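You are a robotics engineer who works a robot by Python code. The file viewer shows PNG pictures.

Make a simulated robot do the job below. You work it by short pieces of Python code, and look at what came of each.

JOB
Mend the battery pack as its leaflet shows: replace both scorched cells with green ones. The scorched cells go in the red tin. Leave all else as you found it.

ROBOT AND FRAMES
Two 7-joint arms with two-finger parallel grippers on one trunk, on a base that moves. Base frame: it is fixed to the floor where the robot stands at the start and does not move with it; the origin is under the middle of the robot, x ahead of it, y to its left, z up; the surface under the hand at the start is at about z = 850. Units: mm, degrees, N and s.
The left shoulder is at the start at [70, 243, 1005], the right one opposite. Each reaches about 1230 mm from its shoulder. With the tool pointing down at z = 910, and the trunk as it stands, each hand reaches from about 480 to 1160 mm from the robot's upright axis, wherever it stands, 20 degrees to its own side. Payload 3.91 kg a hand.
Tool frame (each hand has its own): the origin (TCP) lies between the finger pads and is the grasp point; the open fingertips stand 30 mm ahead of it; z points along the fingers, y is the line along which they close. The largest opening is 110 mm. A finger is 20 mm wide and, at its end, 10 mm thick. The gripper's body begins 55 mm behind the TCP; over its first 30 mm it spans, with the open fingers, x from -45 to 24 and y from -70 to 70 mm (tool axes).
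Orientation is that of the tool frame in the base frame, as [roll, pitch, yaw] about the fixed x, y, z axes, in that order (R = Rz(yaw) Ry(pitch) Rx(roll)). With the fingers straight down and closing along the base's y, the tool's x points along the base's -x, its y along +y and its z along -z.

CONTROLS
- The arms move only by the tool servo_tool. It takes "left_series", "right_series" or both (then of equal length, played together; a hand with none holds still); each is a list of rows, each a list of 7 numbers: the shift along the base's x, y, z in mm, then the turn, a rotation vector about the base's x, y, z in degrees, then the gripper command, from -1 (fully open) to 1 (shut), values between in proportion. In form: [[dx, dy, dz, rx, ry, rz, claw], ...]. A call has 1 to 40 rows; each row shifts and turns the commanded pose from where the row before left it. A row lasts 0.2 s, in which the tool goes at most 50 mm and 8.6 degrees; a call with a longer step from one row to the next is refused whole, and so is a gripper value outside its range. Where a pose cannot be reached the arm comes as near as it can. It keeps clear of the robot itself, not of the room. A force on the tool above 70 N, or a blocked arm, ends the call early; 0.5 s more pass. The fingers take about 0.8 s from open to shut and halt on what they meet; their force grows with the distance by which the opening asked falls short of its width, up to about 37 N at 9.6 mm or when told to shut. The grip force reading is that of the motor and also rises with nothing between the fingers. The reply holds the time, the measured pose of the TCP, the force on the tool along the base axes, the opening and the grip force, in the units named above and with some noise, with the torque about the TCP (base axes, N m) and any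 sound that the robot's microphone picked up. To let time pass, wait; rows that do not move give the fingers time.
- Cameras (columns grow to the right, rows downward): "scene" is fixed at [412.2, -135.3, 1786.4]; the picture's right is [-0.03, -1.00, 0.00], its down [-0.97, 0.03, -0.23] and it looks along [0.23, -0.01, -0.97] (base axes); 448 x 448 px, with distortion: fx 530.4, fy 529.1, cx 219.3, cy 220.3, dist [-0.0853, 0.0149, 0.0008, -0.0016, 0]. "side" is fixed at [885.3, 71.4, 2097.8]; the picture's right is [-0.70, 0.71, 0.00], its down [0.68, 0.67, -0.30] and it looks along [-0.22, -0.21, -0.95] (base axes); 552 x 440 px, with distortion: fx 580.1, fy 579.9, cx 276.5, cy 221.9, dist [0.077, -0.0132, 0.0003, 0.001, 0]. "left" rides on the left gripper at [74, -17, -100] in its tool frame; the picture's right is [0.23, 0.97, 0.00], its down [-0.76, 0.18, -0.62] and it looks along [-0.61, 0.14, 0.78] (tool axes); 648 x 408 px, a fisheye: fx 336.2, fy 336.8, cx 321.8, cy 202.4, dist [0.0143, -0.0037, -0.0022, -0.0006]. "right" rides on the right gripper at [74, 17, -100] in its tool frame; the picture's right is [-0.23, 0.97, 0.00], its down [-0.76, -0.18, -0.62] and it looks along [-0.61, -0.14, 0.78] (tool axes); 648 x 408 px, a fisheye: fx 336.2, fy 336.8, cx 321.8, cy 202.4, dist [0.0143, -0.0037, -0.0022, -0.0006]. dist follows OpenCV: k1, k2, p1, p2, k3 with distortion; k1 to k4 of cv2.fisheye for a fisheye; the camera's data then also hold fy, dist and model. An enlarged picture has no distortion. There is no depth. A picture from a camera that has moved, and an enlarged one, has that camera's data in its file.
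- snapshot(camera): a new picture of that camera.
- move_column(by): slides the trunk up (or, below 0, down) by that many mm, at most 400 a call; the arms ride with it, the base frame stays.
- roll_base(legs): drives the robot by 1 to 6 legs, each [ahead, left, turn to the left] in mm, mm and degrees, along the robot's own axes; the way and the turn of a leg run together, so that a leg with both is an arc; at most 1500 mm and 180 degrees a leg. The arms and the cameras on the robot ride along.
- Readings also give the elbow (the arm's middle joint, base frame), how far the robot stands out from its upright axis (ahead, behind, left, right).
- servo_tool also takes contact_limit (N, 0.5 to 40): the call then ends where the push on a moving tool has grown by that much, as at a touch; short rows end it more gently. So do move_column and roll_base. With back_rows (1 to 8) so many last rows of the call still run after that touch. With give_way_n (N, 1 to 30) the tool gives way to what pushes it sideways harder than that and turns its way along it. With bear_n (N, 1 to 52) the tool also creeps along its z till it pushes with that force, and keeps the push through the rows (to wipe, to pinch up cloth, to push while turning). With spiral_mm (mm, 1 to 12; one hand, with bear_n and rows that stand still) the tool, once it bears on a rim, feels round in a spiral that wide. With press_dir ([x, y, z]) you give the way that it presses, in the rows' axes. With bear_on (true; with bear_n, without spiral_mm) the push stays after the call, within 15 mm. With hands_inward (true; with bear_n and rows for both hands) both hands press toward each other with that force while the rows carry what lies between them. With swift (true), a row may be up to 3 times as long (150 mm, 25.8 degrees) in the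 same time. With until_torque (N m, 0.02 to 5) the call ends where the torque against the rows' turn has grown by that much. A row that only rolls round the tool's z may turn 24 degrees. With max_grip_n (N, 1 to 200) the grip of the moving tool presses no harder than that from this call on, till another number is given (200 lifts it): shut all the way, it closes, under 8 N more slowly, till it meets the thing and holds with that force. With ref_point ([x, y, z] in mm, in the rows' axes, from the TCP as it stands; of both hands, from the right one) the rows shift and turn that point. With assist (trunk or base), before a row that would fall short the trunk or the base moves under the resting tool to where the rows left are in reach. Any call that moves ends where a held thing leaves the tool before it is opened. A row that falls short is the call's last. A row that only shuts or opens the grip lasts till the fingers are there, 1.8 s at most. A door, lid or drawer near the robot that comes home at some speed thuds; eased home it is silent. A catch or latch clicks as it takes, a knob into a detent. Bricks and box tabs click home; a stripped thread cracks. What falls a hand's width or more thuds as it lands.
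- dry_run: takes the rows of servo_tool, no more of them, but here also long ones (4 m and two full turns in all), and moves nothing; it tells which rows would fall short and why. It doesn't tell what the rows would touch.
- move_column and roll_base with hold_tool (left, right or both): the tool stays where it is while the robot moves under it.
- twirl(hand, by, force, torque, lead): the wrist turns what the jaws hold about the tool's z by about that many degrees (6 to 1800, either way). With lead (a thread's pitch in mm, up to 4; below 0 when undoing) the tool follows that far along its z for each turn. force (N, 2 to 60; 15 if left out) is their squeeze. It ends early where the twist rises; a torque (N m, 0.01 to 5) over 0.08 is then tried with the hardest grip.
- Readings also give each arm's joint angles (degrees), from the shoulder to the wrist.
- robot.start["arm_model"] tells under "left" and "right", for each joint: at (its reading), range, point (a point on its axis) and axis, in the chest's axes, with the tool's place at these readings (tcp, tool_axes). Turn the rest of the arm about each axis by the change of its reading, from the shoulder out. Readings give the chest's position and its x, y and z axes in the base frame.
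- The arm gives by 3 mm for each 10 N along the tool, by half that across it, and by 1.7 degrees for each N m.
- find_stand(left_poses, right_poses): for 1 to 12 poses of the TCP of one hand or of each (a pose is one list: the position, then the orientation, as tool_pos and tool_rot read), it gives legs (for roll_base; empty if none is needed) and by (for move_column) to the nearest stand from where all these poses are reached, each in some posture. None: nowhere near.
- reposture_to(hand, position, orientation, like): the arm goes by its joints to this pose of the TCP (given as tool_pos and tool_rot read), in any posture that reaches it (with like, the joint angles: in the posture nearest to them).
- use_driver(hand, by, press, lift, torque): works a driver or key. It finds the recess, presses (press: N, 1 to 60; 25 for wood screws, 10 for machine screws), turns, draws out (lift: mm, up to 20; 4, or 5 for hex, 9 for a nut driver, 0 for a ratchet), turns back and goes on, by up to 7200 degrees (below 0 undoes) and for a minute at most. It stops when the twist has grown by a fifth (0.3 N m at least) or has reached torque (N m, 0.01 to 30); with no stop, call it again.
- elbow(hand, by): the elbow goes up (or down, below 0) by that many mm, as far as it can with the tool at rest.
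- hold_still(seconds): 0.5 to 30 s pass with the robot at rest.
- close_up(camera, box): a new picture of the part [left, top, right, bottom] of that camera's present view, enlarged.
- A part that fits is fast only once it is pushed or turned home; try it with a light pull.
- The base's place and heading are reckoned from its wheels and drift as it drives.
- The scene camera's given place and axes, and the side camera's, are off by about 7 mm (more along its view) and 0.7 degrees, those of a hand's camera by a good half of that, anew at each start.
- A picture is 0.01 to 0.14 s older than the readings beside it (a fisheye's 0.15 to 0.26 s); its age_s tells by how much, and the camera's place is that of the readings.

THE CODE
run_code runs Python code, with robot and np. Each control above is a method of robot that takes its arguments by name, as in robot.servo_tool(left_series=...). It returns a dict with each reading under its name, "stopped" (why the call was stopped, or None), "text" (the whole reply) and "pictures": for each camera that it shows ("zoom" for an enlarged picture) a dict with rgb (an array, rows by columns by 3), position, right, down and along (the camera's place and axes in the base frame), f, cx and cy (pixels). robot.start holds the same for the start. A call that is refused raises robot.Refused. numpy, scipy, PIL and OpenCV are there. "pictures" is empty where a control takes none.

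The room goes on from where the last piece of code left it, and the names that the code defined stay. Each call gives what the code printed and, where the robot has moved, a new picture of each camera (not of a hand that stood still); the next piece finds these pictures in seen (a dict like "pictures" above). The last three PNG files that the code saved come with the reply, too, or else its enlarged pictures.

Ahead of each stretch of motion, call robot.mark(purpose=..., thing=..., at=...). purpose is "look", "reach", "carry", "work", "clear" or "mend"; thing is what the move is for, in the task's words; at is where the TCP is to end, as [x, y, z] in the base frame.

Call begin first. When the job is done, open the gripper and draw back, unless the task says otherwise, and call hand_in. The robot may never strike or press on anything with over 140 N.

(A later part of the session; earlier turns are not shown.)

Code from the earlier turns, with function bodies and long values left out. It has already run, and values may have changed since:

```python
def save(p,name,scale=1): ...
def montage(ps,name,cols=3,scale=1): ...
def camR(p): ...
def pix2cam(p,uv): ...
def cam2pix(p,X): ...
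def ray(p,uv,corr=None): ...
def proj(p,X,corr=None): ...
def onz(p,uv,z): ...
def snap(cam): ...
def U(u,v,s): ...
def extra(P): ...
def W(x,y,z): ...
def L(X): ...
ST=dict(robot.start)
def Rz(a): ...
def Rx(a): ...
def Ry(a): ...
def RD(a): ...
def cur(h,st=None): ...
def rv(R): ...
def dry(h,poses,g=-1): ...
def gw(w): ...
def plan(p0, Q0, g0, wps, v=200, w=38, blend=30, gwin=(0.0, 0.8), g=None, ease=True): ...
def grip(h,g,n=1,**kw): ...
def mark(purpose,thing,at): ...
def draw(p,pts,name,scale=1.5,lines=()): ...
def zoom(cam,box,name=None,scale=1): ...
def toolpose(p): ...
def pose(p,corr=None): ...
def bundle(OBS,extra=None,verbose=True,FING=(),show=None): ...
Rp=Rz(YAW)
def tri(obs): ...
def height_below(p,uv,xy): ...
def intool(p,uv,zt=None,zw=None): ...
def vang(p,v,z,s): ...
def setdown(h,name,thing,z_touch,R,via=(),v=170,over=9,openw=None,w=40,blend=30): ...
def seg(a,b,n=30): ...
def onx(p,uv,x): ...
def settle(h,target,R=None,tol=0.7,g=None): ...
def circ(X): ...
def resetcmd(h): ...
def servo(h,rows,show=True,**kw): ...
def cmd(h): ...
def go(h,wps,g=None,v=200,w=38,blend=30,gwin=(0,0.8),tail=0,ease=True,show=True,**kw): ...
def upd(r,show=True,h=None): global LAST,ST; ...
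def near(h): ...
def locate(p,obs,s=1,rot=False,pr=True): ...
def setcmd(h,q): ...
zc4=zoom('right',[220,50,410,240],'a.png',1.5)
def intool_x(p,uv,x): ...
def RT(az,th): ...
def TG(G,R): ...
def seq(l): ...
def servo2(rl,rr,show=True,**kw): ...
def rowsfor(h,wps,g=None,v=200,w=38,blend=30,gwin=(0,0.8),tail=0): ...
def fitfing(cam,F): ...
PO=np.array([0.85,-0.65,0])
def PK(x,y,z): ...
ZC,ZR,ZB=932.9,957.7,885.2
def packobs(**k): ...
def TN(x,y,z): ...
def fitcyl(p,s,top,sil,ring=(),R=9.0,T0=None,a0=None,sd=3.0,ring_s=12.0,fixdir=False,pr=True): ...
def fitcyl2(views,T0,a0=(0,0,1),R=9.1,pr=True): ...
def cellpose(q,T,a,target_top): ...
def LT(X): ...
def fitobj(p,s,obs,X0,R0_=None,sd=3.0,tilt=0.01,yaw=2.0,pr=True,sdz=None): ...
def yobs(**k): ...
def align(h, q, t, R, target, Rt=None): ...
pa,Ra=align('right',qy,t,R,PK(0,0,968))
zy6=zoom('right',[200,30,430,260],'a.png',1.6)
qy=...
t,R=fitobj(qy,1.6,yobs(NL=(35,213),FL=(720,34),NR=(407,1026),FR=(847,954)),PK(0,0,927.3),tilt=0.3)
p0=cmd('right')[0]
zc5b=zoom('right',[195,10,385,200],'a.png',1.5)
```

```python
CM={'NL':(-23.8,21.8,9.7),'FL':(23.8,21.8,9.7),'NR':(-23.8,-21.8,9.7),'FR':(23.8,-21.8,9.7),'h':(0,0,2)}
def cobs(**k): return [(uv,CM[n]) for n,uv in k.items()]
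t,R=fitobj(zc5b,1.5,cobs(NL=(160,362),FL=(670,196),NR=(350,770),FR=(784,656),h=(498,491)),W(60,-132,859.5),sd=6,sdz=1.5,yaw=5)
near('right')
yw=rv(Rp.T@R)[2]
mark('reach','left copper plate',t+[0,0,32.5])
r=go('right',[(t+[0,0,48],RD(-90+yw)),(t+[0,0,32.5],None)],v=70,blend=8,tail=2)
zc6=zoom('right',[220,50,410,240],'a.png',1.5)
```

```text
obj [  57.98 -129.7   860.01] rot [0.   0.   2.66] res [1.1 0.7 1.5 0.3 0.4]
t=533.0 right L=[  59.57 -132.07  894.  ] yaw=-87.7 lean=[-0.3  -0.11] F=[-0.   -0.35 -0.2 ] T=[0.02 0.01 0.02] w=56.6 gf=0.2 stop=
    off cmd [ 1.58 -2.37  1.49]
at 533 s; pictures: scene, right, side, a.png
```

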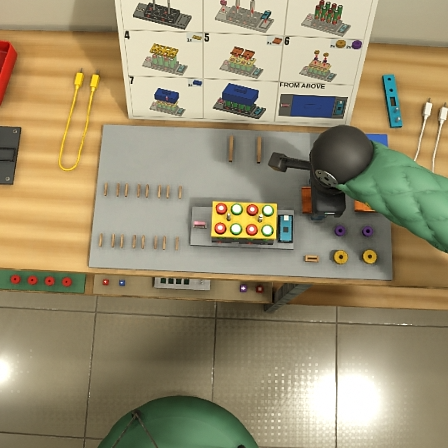

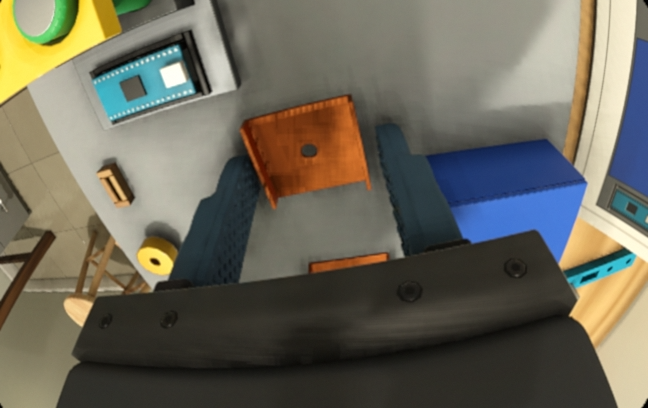

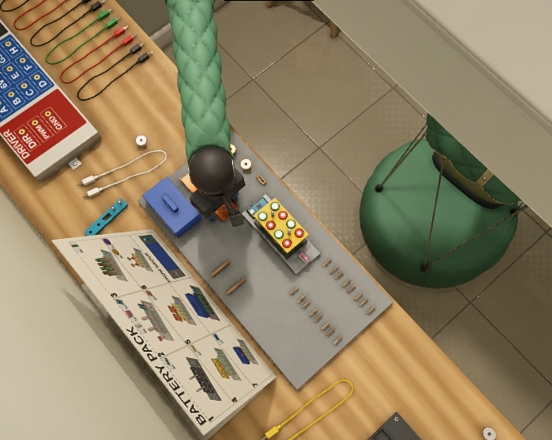

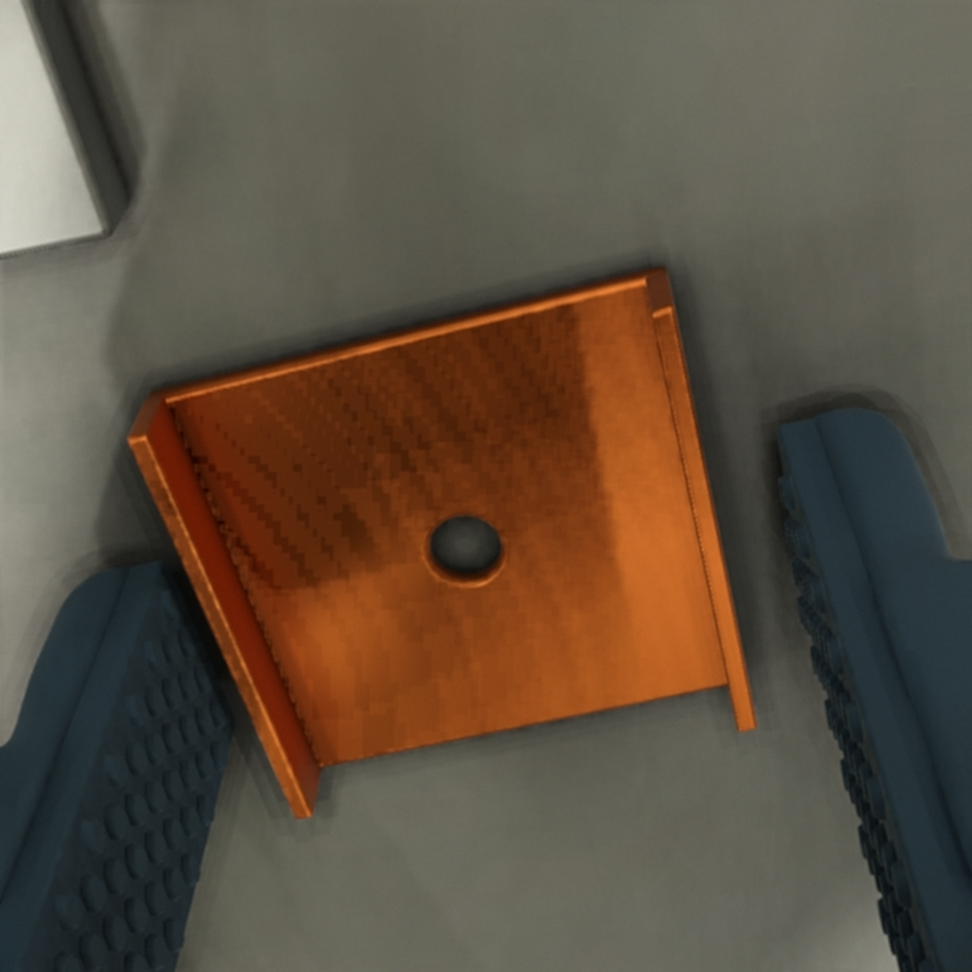

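```python
t,R=fitobj(zc6,1.5,cobs(NL=(128,441),FL=(672,309),NR=(294,820),FR=(756,729),h=(465,551)),W(58,-130,860),sd=4,sdz=1.5,yaw=5)
tp,tR=zc6['tool']; o=tR.T@(t-tp); print(o)
r=grip('right',1.0,max_grip_n=15)
assert 45<ST['right_width']<49
o[1]=0
mark('carry','left copper plate',PK(0,26,965))
p0=cmd('right')[0]; Rc=RD(-90)
hov=PK(0,26,963)-Rc@o
r=go('right',[(p0+[0,0,105],None),(hov+Rp@[15,-50,22],Rc),(hov+[0,0,18],Rc),(hov,None)],v=150,blend=[45,25,10],tail=2)
zc7=zoom('right',[200,20,430,250],'a.png',1.7)
```

```text
obj [  57.71 -128.85  860.61] rot [0.   0.   3.09] res [0.6 0.2 1.2 0.5 0.9]
[ 3.35 -1.55 33.39]
t=534.0 right L=[  59.19 -132.39  893.8 ] yaw=-87.6 lean=[-0.19 -0.21] F=[0.07 0.1  0.2 ] T=[0.02 0.   0.01] w=47.3 gf=14.1 stop=
    off cmd [ 0.4  -1.48  0.53]
t=536.9 right L=[ -0.75  22.93 996.9 ] yaw=-89.8 lean=[ 0.  -0.1] F=[ 0.12 -0.22 -0.7 ] T=[-0.    0.01  0.  ] w=47.3 gf=13.3 stop=
    off cmd [-1.6   0.93  0.51]
at 537 s; pictures: scene, right, side, a.png
```

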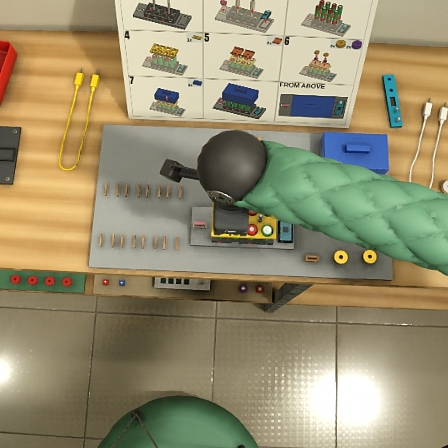

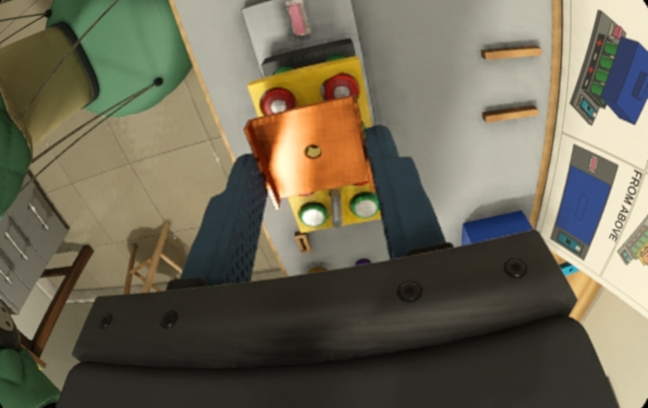

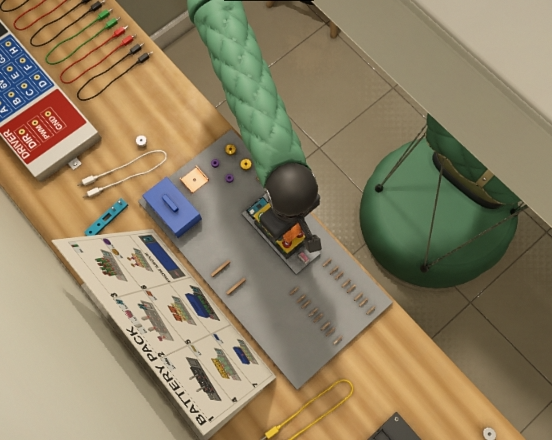

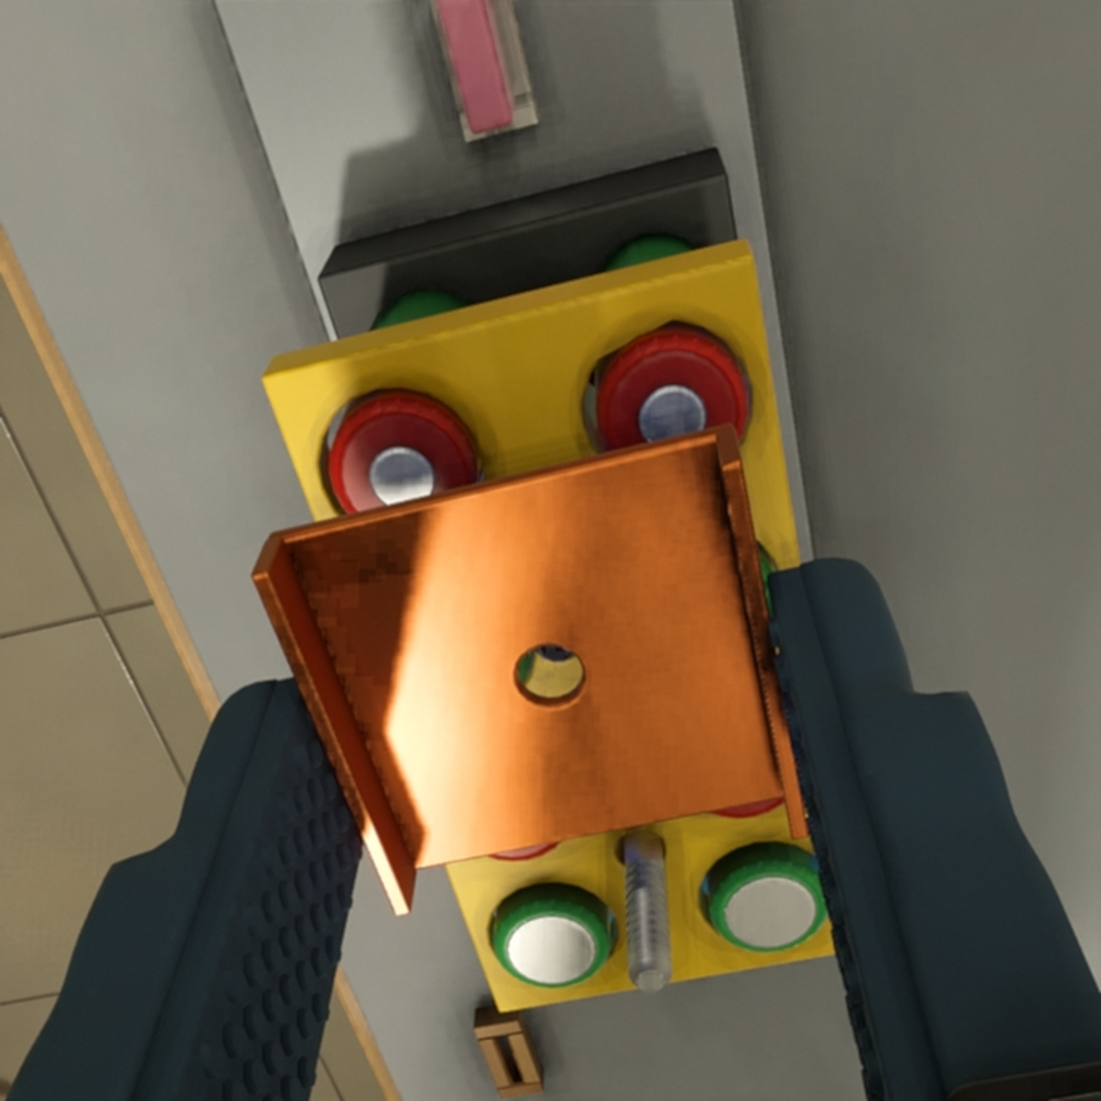

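```python
qc=locate(zc7,packobs(bNL=(319,277),bFL=(725,173),NL=(402,476),FL=(672,413),NR=(550,949),FR=(771,911),rR=(652,979)),1.7,rot=True)
t,R=fitobj(qc,1.7,cobs(NL=(251,577),FL=(741,461),NR=(394,916),FR=(808,836),h=(550,677)),qc['tool'][0]+qc['tool'][1]@o,tilt=0.3)
print(L(t)-PO, 'rod end seen',L(onz(qc,U(555,645,1.7),ZR))-PO)
setcmd('right',qc)
pa,Ra=align('right',qc,t,R,PK(0,26,960.5))
r=go('right',[(pa,Ra)],v=15,w=3)
r=go('right',[(pa+[0,0,-31],Ra)],v=18,ease=False,contact_limit=4)
zc8=zoom('right',[200,20,430,250],'a.png',1.7)
```

```text
true tool [ -0.07  22.29 997.96] minus reading [ 0.68 -0.64  1.06] rot [ 0.45 -0.17  0.01] res [1.26 0.9  1.24 1.28 2.69 0.37 2.19]
obj [  0.01  25.43 964.81] rot [0.27 0.03 0.46] res [1.2 0.4 0.9 0.5 0.5]
[ -0.84  26.08 964.81] rod end seen [ -0.61  25.1  957.7 ]
t=538.0 right L=[  2.28  22.65 992.3 ] yaw=-90.3 lean=[-0.1  0. ] F=[-0.11  0.09 -0.9 ] T=[-0.01  0.03  0.01] w=47.3 gf=13.8 stop=
    off cmd [ 1.55  0.28 -1.37]
t=539.0 right L=[  2.62  22.08 991.6 ] yaw=-90.3 lean=[-0.1  0. ] F=[ 0.87 -0.94 -1.2 ] T=[ 0.   -0.04  0.02] w=47.3 gf=14.1 stop=stopped in row 2 (right hand): the force on the tool changed by as much as was asked; the commanded pose now l
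at 539 s; pictures: scene, right, side, a.png
```

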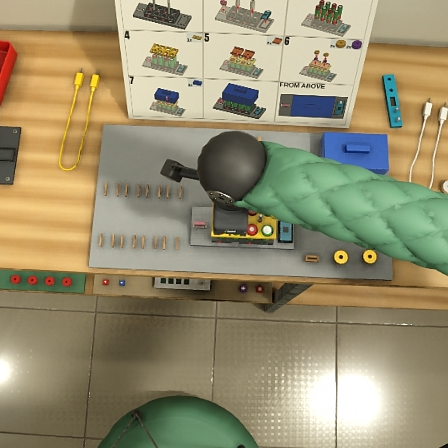

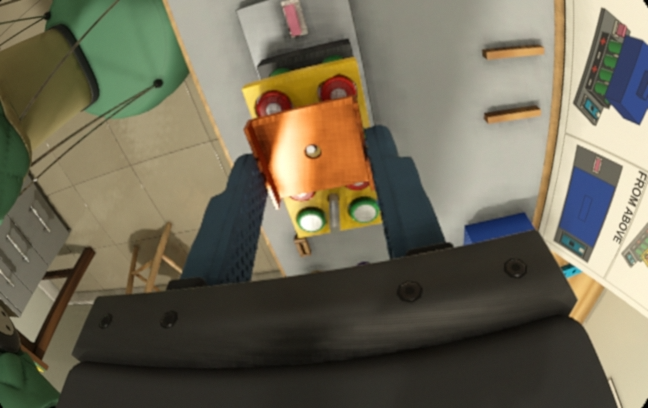

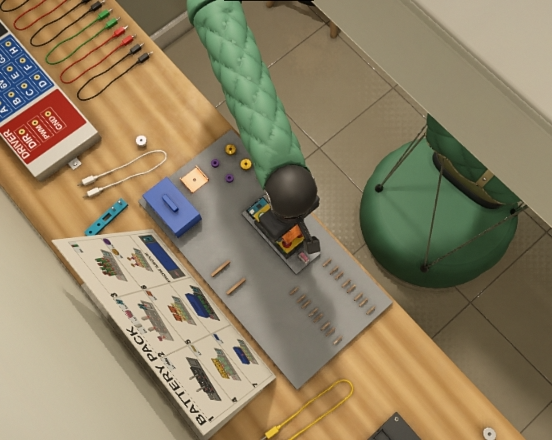

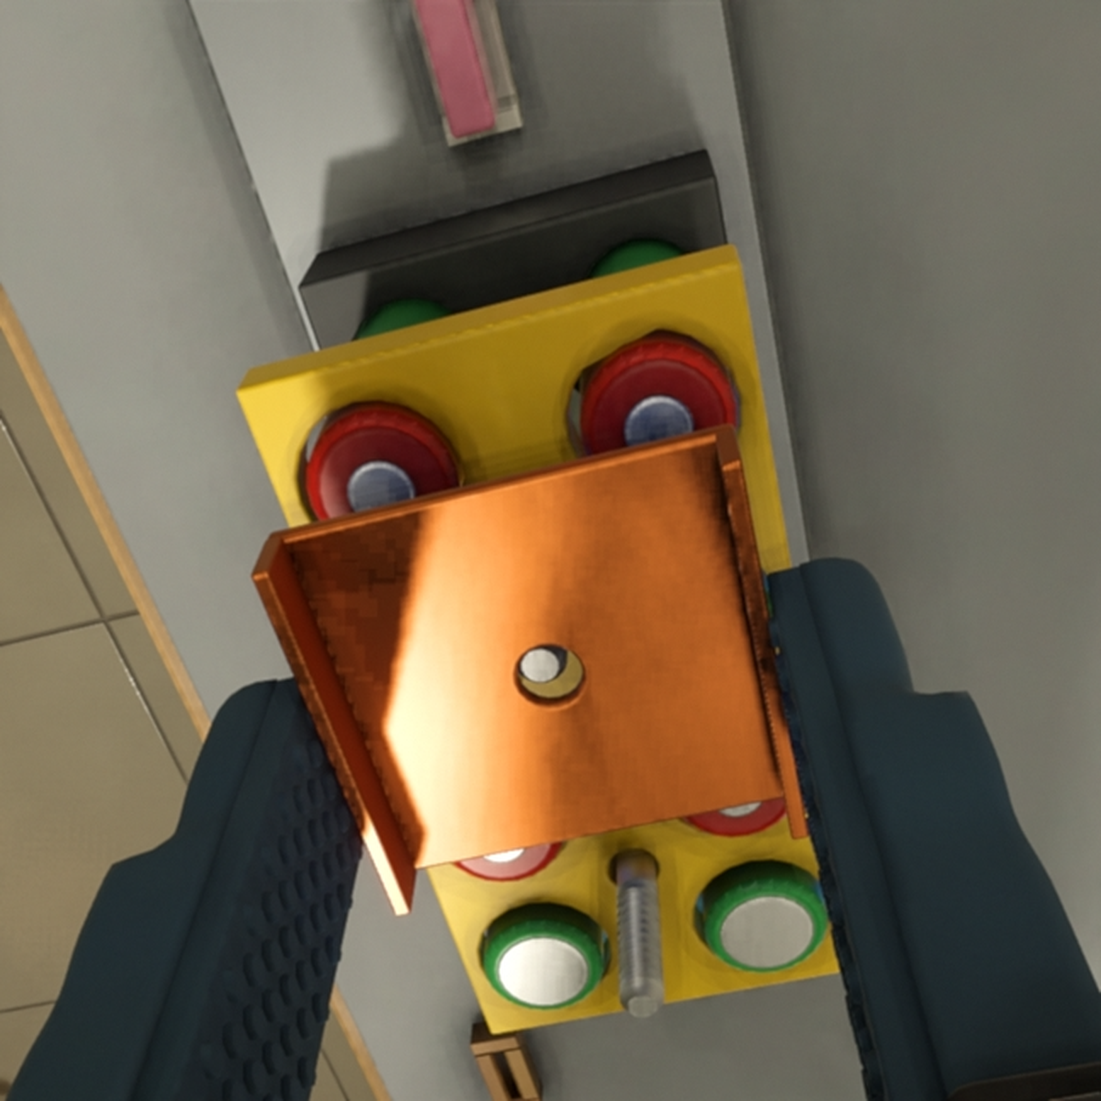

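```python
qc=locate(zc8,packobs(bNL=(299,288),bFL=(714,176),NL=(381,490),FL=(659,426),NR=(542,971),FR=(767,932),rR=(643,1005),rL=(540,665)),1.7,rot=True)
t,R=fitobj(qc,1.7,cobs(NL=(251,577),FL=(741,461),NR=(394,916),FR=(808,836),h=(550,677)),qc['tool'][0]+qc['tool'][1]@o,tilt=0.3)
rod=onz(qc,U(540,665,1.7),ZR); print(L(t)-PO,'rod',L(rod)-PO)
```

```text
true tool [  1.81  21.95 991.97] minus reading [-0.81 -0.12  0.37] rot [ 0.06 -0.04 -0.02] res [1.9  0.53 3.93 2.29 2.64 0.5  1.22 1.78]
obj [  1.84  24.99 958.89] rot [ 0.17  0.07 -0.02] res [1.  0.3 0.9 0.4 0.4]
[  0.99  25.64 958.89] rod [ -0.15  25.66 957.7 ]
at 539 s; pictures: none, as the robot has not moved
```

```python
setcmd('right',qc)
d=rod-t; d[2]=0
p0,Ra=cmd('right')
r=servo('right',[[*map(float,d*0.9),0,0,0,1.0]])
r=go('right',[(p0+d*0.9+[0,0,-29.5],Ra)],v=16,ease=False,contact_limit=6)
zc9=zoom('right',[200,20,430,250],'a.png',1.7)
```

```text
t=539.4 right L=[  0.83  23.35 990.4 ] yaw=-90.3 lean=[-0.1  0. ] F=[-0.58 -0.34 -0.5 ] T=[-0.03  0.01  0.01] w=47.3 gf=13.8 stop=
    off cmd [ 0.04  1.38 -1.57]
t=542.0 right L=[  1.05  23.07 966.7 ] yaw=-90.3 lean=[-0.1  0. ] F=[1.38 0.3  1.  ] T=[-0.02 -0.    0.03] w=47.3 gf=14.1 stop=stopped in row 10 (right hand): the force on the tool changed by as much as was asked; the commanded pose now
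at 542 s; pictures: scene, right, side, a.png
```

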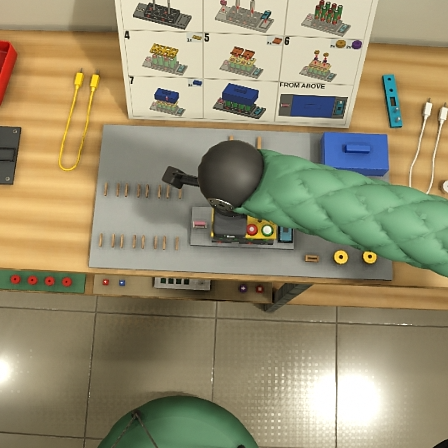

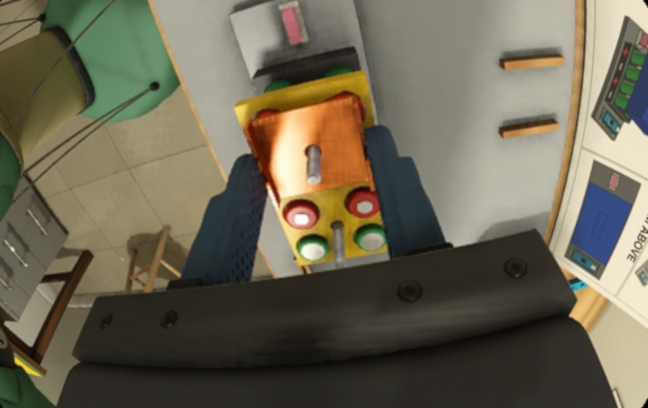

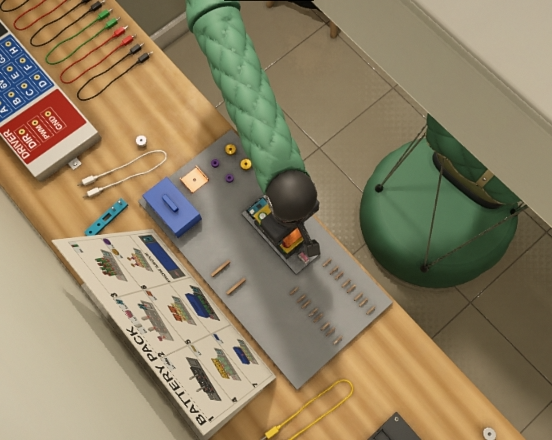

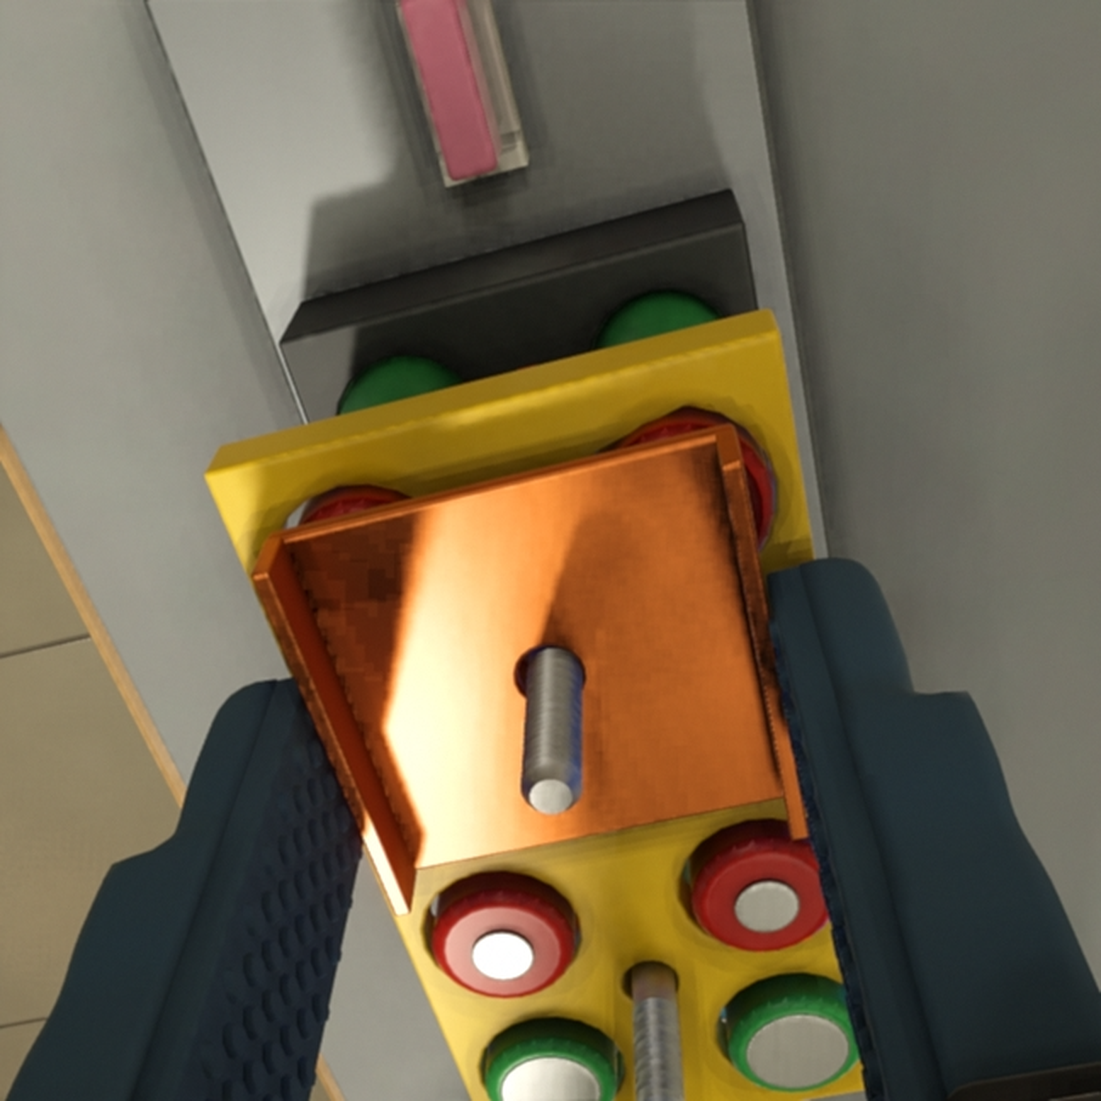

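```python
qc=locate(zc9,packobs(bNL=(280,344),bFL=(744,223),N3=(503,956),F3=(766,906),FR=(795,1050),rL=(550,796)),1.7,rot=True)
t,R=fitobj(qc,1.7,cobs(NL=(251,577),FL=(741,461),NR=(394,916),FR=(808,836),h=(550,677)),qc['tool'][0]+qc['tool'][1]@o,tilt=0.3)
assert abs(t[2]-ZC)<1.2
setcmd('right',qc)
mark('clear','left copper plate',cmd('right')[0]+[0,0,40])
r=grip('right',gw(55))
mark('reach','right copper plate',W(64,-224.5,892.5))
p0=cmd('right')[0]
r=go('right',[(p0+[0,0,44],None),(W(45,-150,1003),None),(W(63.5,-224.5,965),RD(-90)),(W(63.5,-224.5,908),None)],v=180,blend=[15,50,25],tail=2)
zc10=zoom('right',[220,50,410,240],'a.png',1.5)
```

```text
true tool [  0.53  23.25 967.49] minus reading [-0.51  0.19  0.79] rot [-0.19  0.05 -0.07] res [0.99 1.88 0.16 0.61 0.93 0.41]
obj [  0.54  26.21 934.48] rot [ 0.09  0.08 -0.05] res [0.8 0.2 1.  0.3 0.3]
Traceback (most recent call last):
  File "code86", line 4, in <module>
    assert abs(t[2]-ZC)<1.2
           ^^^^^^^^^^^^^^^^
AssertionError
at 542 s; pictures: none, as the robot has not moved
```

```python
q_=locate(zc4,packobs(bNL=(177,188),bFL=(700,56),N3=(424,879),F3=(722,827),rL=(478,706)),1.5,rot=True)
t_,R_=fitobj(q_,1.5,cobs(NL=(150,463),FL=(702,339),NR=(313,843),FR=(776,755),h=(485,574)),PK(0,26,933),tilt=0.3)
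print('new: yellow',fitobj(qc,1.7,yobs(NL=(205,475),FL=(779,333)),PK(0,0,927.3),sd=0.7,sdz=3,yaw=0.3)[0][2])
```

```text
true tool [  1.05  23.78 965.4 ] minus reading [ 0.27 -0.17  0.1 ] rot [-0.05  0.05 -0.07] res [1.21 1.21 0.98 0.69 0.31]
obj [  1.01  25.25 934.21] rot [0.08 0.02 0.18] res [0.4 0.9 0.9 0.2 1.4]
obj [  0.6   -0.62 928.37] rot [0.   0.   0.03] res [0.1 0. ]
new: yellow 928.369463164869
at 542 s; pictures: none, as the robot has not moved
```

```python
setcmd('right',qc)
mark('clear','left copper plate',cmd('right')[0]+[0,0,40])
r=grip('right',gw(55))
mark('reach','right copper plate',W(64,-224.5,892.5))
p0=cmd('right')[0]
r=go('right',[(p0+[0,0,44],None),(W(45,-150,1003),None),(W(63.5,-224.5,965),RD(-90)),(W(63.5,-224.5,908),None)],v=180,blend=[15,50,25],tail=2)
zc10=zoom('right',[220,50,410,240],'a.png',1.5)
```

```text
t=542.8 right L=[  0.65  23.04 966.4 ] yaw=-90.3 lean=[ 0.3 -0.2] F=[-0.01  0.07  0.74] T=[ 0.    0.   -0.03] w=57.7 gf=0.1 stop=
    off cmd [ 0.11 -0.22 -1.09]
t=545.9 right L=[  64.03 -224.29  907.3 ] yaw=-89.8 lean=[0.2 0.1] F=[ 0.06 -0.25 -0.24] T=[ 0.02 -0.01 -0.03] w=54.9 gf=0.0 stop=
    off cmd [ 0.53  0.21 -0.7 ]
at 546 s; pictures: scene, right, side, a.png
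```

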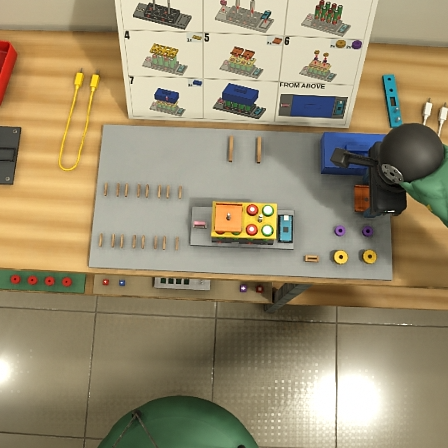

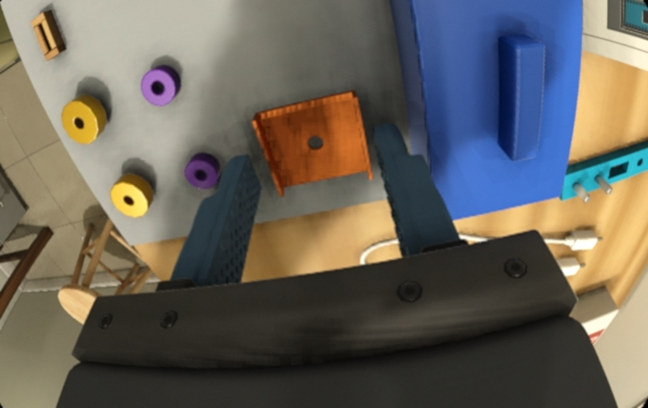

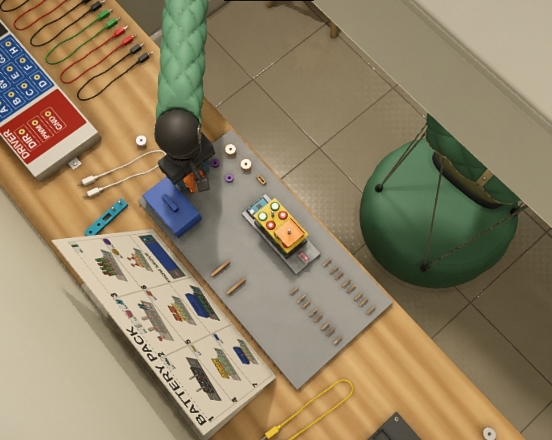

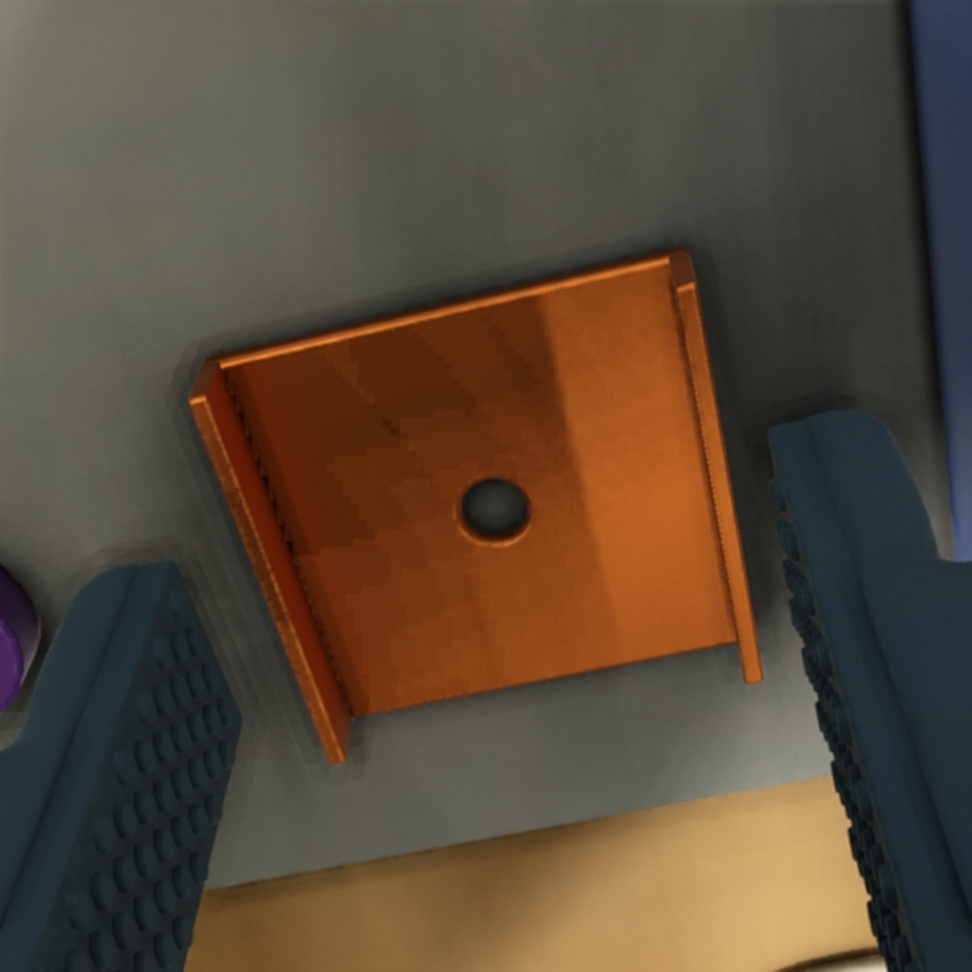

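```python
t,R=fitobj(zc10,1.5,cobs(NL=(189,402),FL=(695,284),NR=(331,764),FR=(762,681),h=(494,512)),W(64,-224.5,860.5),sd=4,sdz=1.5,yaw=5)
near('right'); yw=rv(Rp.T@R)[2]
r=go('right',[(t+[0,0,32],RD(-90+yw))],v=50,tail=1)
r=grip('right',1.0,max_grip_n=15)
assert 45<ST['right_width']<49
o=np.array([0,0,32.])
mark('carry','right copper plate',PK(0,-26,966))
p0=cmd('right')[0]
hov=PK(0,-26,963.5)-Rc@o
r=go('right',[(p0+[0,0,105],None),(hov+Rp@[15,-50,22],Rc),(hov+[0,0,18],Rc),(hov,None)],v=150,blend=[45,25,10],tail=2)
zc11=zoom('right',[200,20,430,250],'a.png',1.7)
```

```text
obj [  64.65 -223.84  861.38] rot [0.   0.   0.11] res [0.8 0.4 0.3 0.3 0.6]
t=547.0 right L=[  63.95 -225.9   894.1 ] yaw=-89.8 lean=[0.2 0.1] F=[ 0.76 -0.85  0.  ] T=[-0.02  0.05  0.02] w=54.9 gf=0.0 stop=
    off cmd [-0.7  -2.05  0.72]
t=548.0 right L=[  63.93 -225.7   894.  ] yaw=-89.8 lean=[0.1 0. ] F=[0.07 0.05 0.22] T=[0.03 0.04 0.01] w=47.5 gf=11.5 stop=
    off cmd [-0.36 -0.8   0.25]
t=551.2 right L=[  0.59 -25.3  994.8 ] yaw=-90.3 lean=[ 0.1 -0.1] F=[-0.3  -0.11 -0.57] T=[-0.05 -0.    0.03] w=47.2 gf=12.4 stop=
    off cmd [-0.26  1.35 -0.7 ]
at 551 s; pictures: scene, right, side, a.png
```

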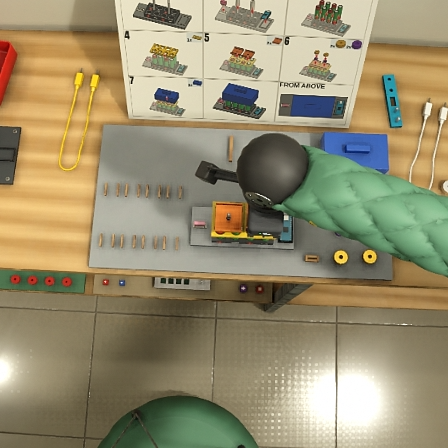

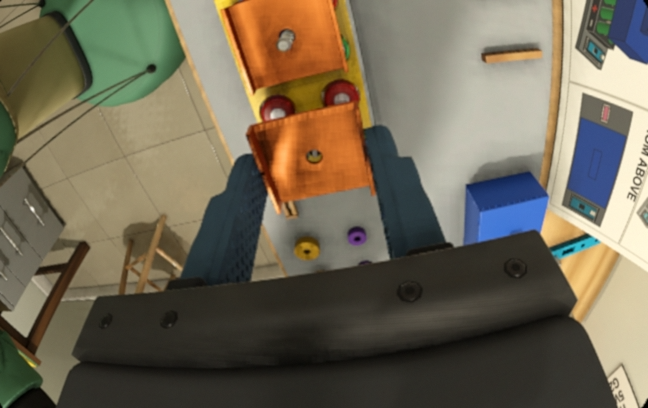

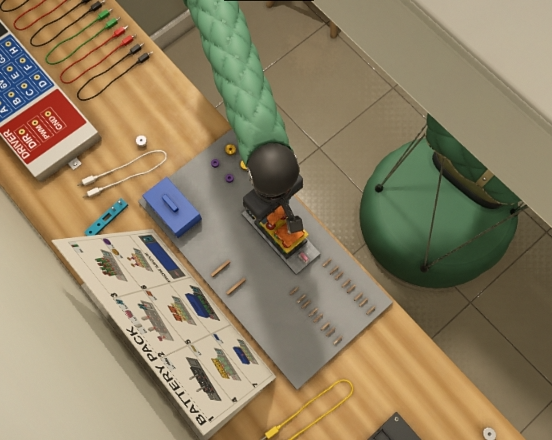

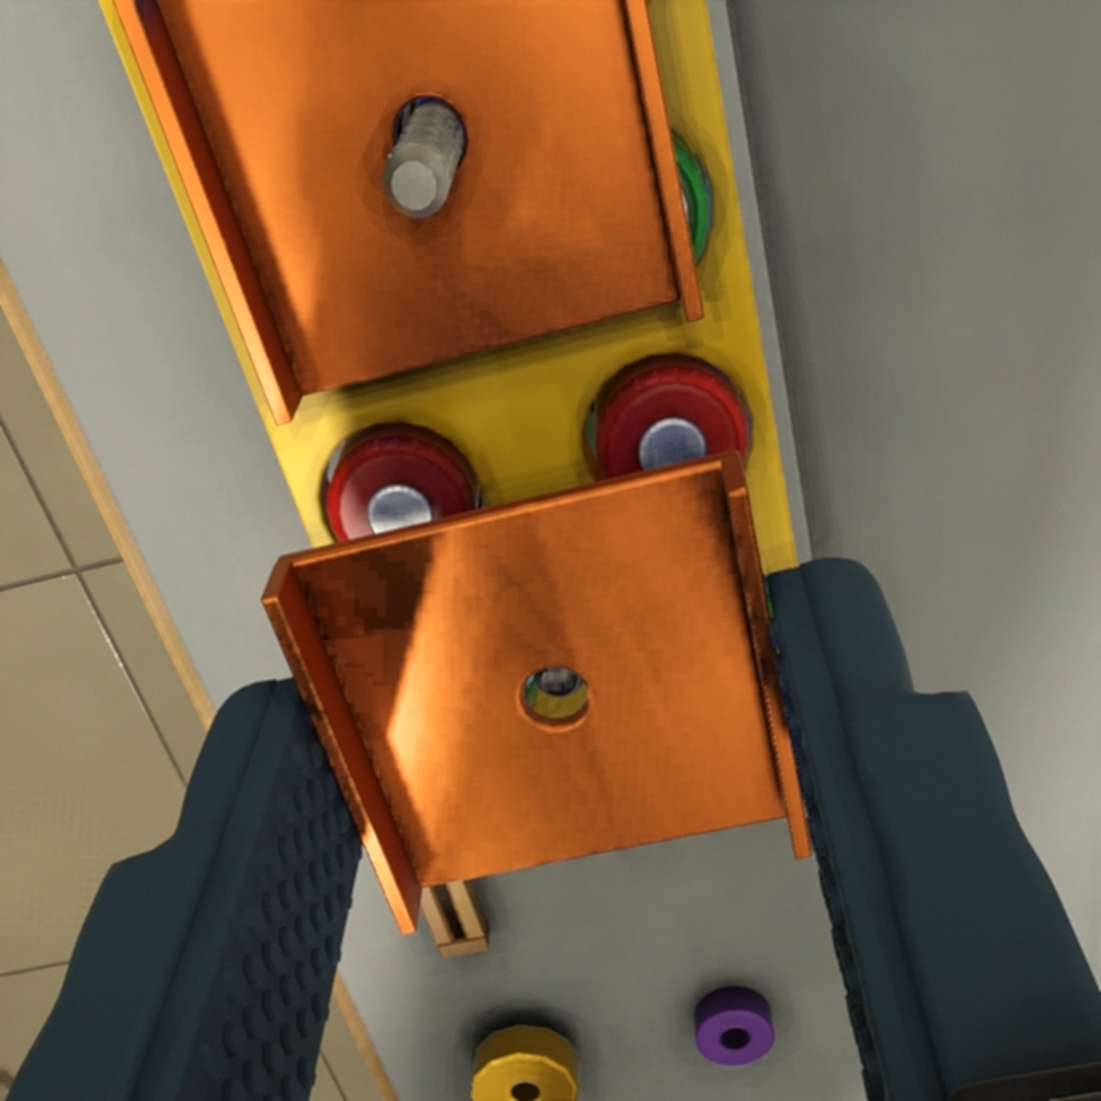

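```python
qc=locate(zc11,packobs(N3=(400,512),F3=(672,446),rL=(413,186),rR=(558,678)),1.7,rot=False)
t,R=fitobj(qc,1.7,cobs(NL=(261,601),FL=(747,487),NR=(402,935),FR=(812,855),h=(556,698)),qc['tool'][0]+qc['tool'][1]@o,tilt=0.3)
rod=onz(qc,U(558,678,1.7),ZR); print(L(t)-PO,'rod',L(rod)-PO)
setcmd('right',qc)
pa,Ra=align('right',qc,t,R,PK(0,-26,961.5)); print(Rp.T@(pa-qc['tool'][0]))
r=go('right',[(pa,Ra)],v=15,w=3)
r=go('right',[(pa+[0,0,-30.5],Ra)],v=18,ease=False,contact_limit=6)
zc12=zoom('right',[200,20,430,250],'a.png',1.7)
```

```text
true tool [  0.85 -25.95 995.26] minus reading [ 0.26 -0.65  0.46] rot [-0.  0. -0.] res [1.51 2.42 1.46 0.82]
obj [  1.05 -25.44 962.61] rot [ 0.06  0.1  -0.  ] res [0.5 0.3 0.4 0.3 0.3]
[  0.2  -24.79 962.61] rod [ -0.01 -26.18 957.7 ]
[-0.26 -1.18 -1.11]
t=552.0 right L=[  0.93 -27.18 993.3 ] yaw=-90.3 lean=[ 0.1 -0.1] F=[-0.46  0.77 -0.5 ] T=[-0.01 -0.02 -0.04] w=47.2 gf=12.9 stop=
    off cmd [ 0.33 -0.04 -0.85]
t=554.5 right L=[  0.6 -26.8 966.3] yaw=-90.3 lean=[ 0.1 -0.1] F=[-0.41  0.07  0.2 ] T=[ 0.   -0.01 -0.02] w=47.2 gf=12.6 stop=stopped in row 9 (right hand): the force on the tool changed by as much as was asked; the commanded pose now l
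at 555 s; pictures: scene, right, side, a.png
```

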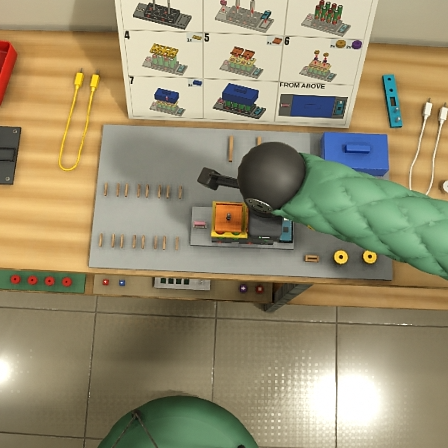

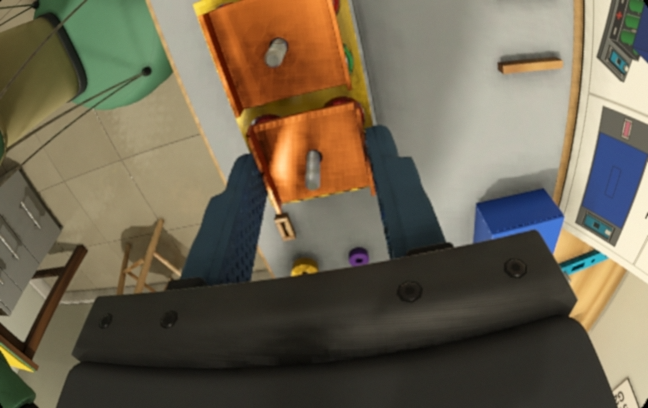

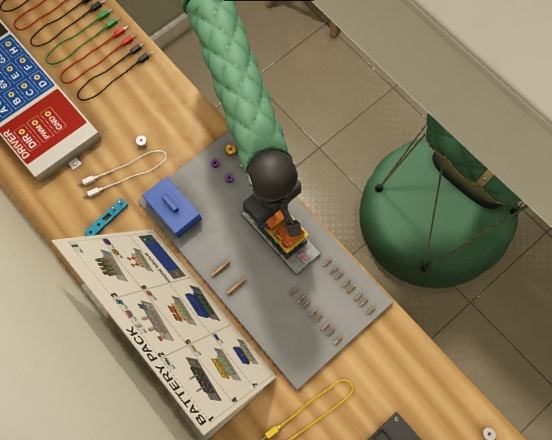

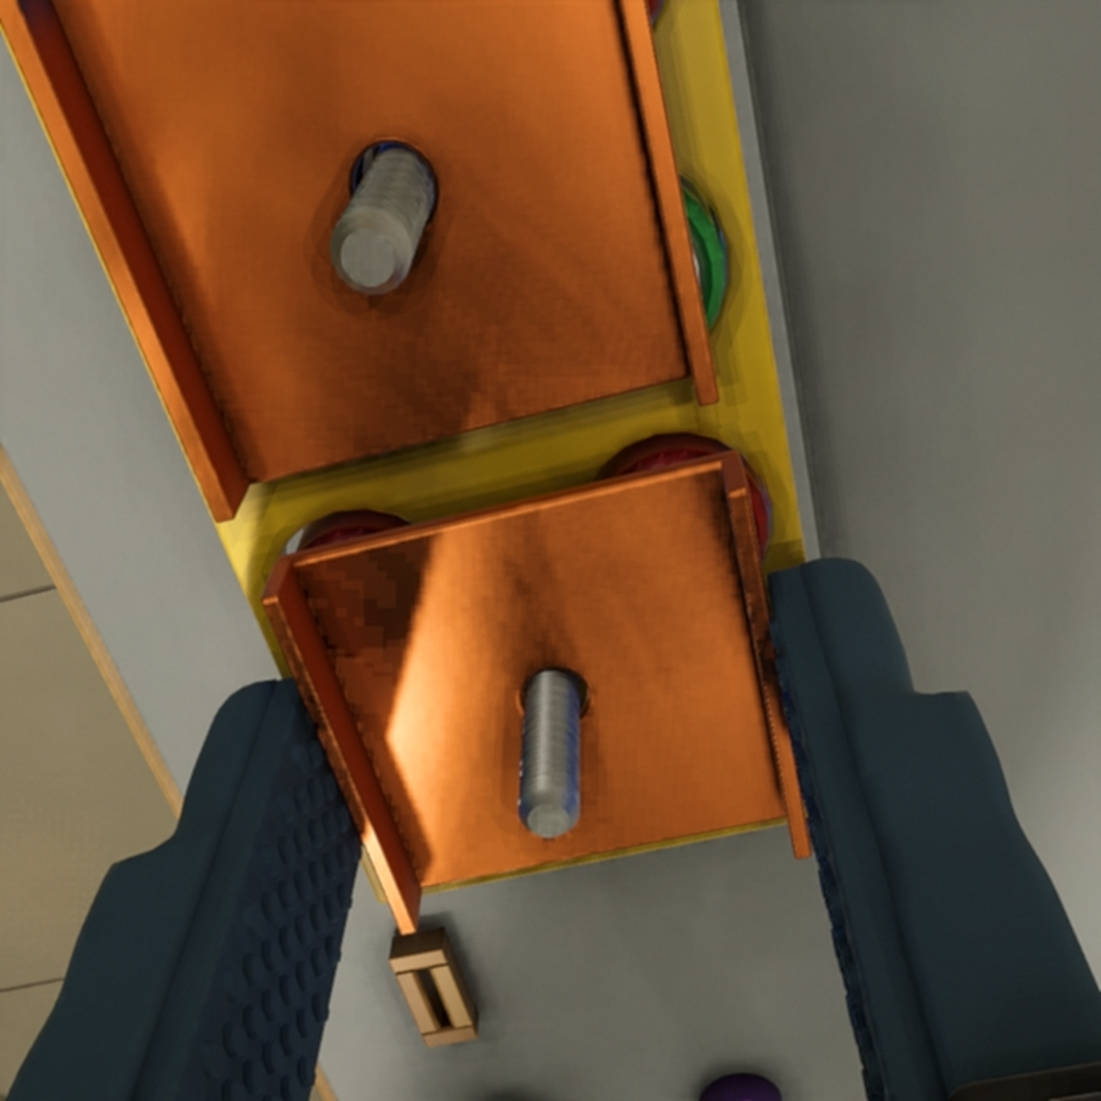

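```python
qc=locate(zc12,packobs(rL=(370,258),rR=(548,821)),1.7,rot=False)
t,R=fitobj(qc,1.7,cobs(NL=(261,601),FL=(747,487),NR=(402,935),FR=(812,855),h=(556,698)),qc['tool'][0]+qc['tool'][1]@o,tilt=0.3)
assert t[2]<935.2
setcmd('right',qc)
mark('clear','right copper plate',cmd('right')[0]+[0,0,40])
r=grip('right',gw(55))
mark('reach','left purple washer',W(0.8,-175.6,892))
p0=cmd('right')[0]
r=go('right',[(p0+[0,0,44],None),(W(0,-130,1000),RD(-35)),(W(0.8,-175.6,955),RD(0)),(W(0.8,-175.6,906),None)],g=gw(26),gwin=(0.25,0.8),v=170,blend=[15,40,20],tail=2)
zw5=zoom('right',[255,85,375,205],'a.png',1.3)
```

```text
true tool [  1.12 -26.95 966.01] minus reading [ 0.52 -0.14 -0.29] rot [ 0. -0.  0.] res [0.27 0.41]
obj [  1.32 -26.43 933.35] rot [ 0.06  0.1  -0.  ] res [0.5 0.3 0.4 0.3 0.3]
t=555.5 right L=[  0.7  -26.79 965.9 ] yaw=-90.3 lean=[-0.  -0.2] F=[ 0.08 -0.02  0.2 ] T=[ 0.06 -0.02 -0.01] w=54.8 gf=0.0 stop=
    off cmd [-0.42  0.15 -0.11]
t=559.4 right L=[  -0.62 -176.79  906.4 ] yaw=0.1 lean=[-0.3 -0. ] F=[-0.16 -0.16 -0.48] T=[-0.02 -0.02 -0.01] w=25.9 gf=0.0 stop=
    off cmd [-1.42 -1.19  0.4 ]
at 559 s; pictures: scene, right, side, a.png
```

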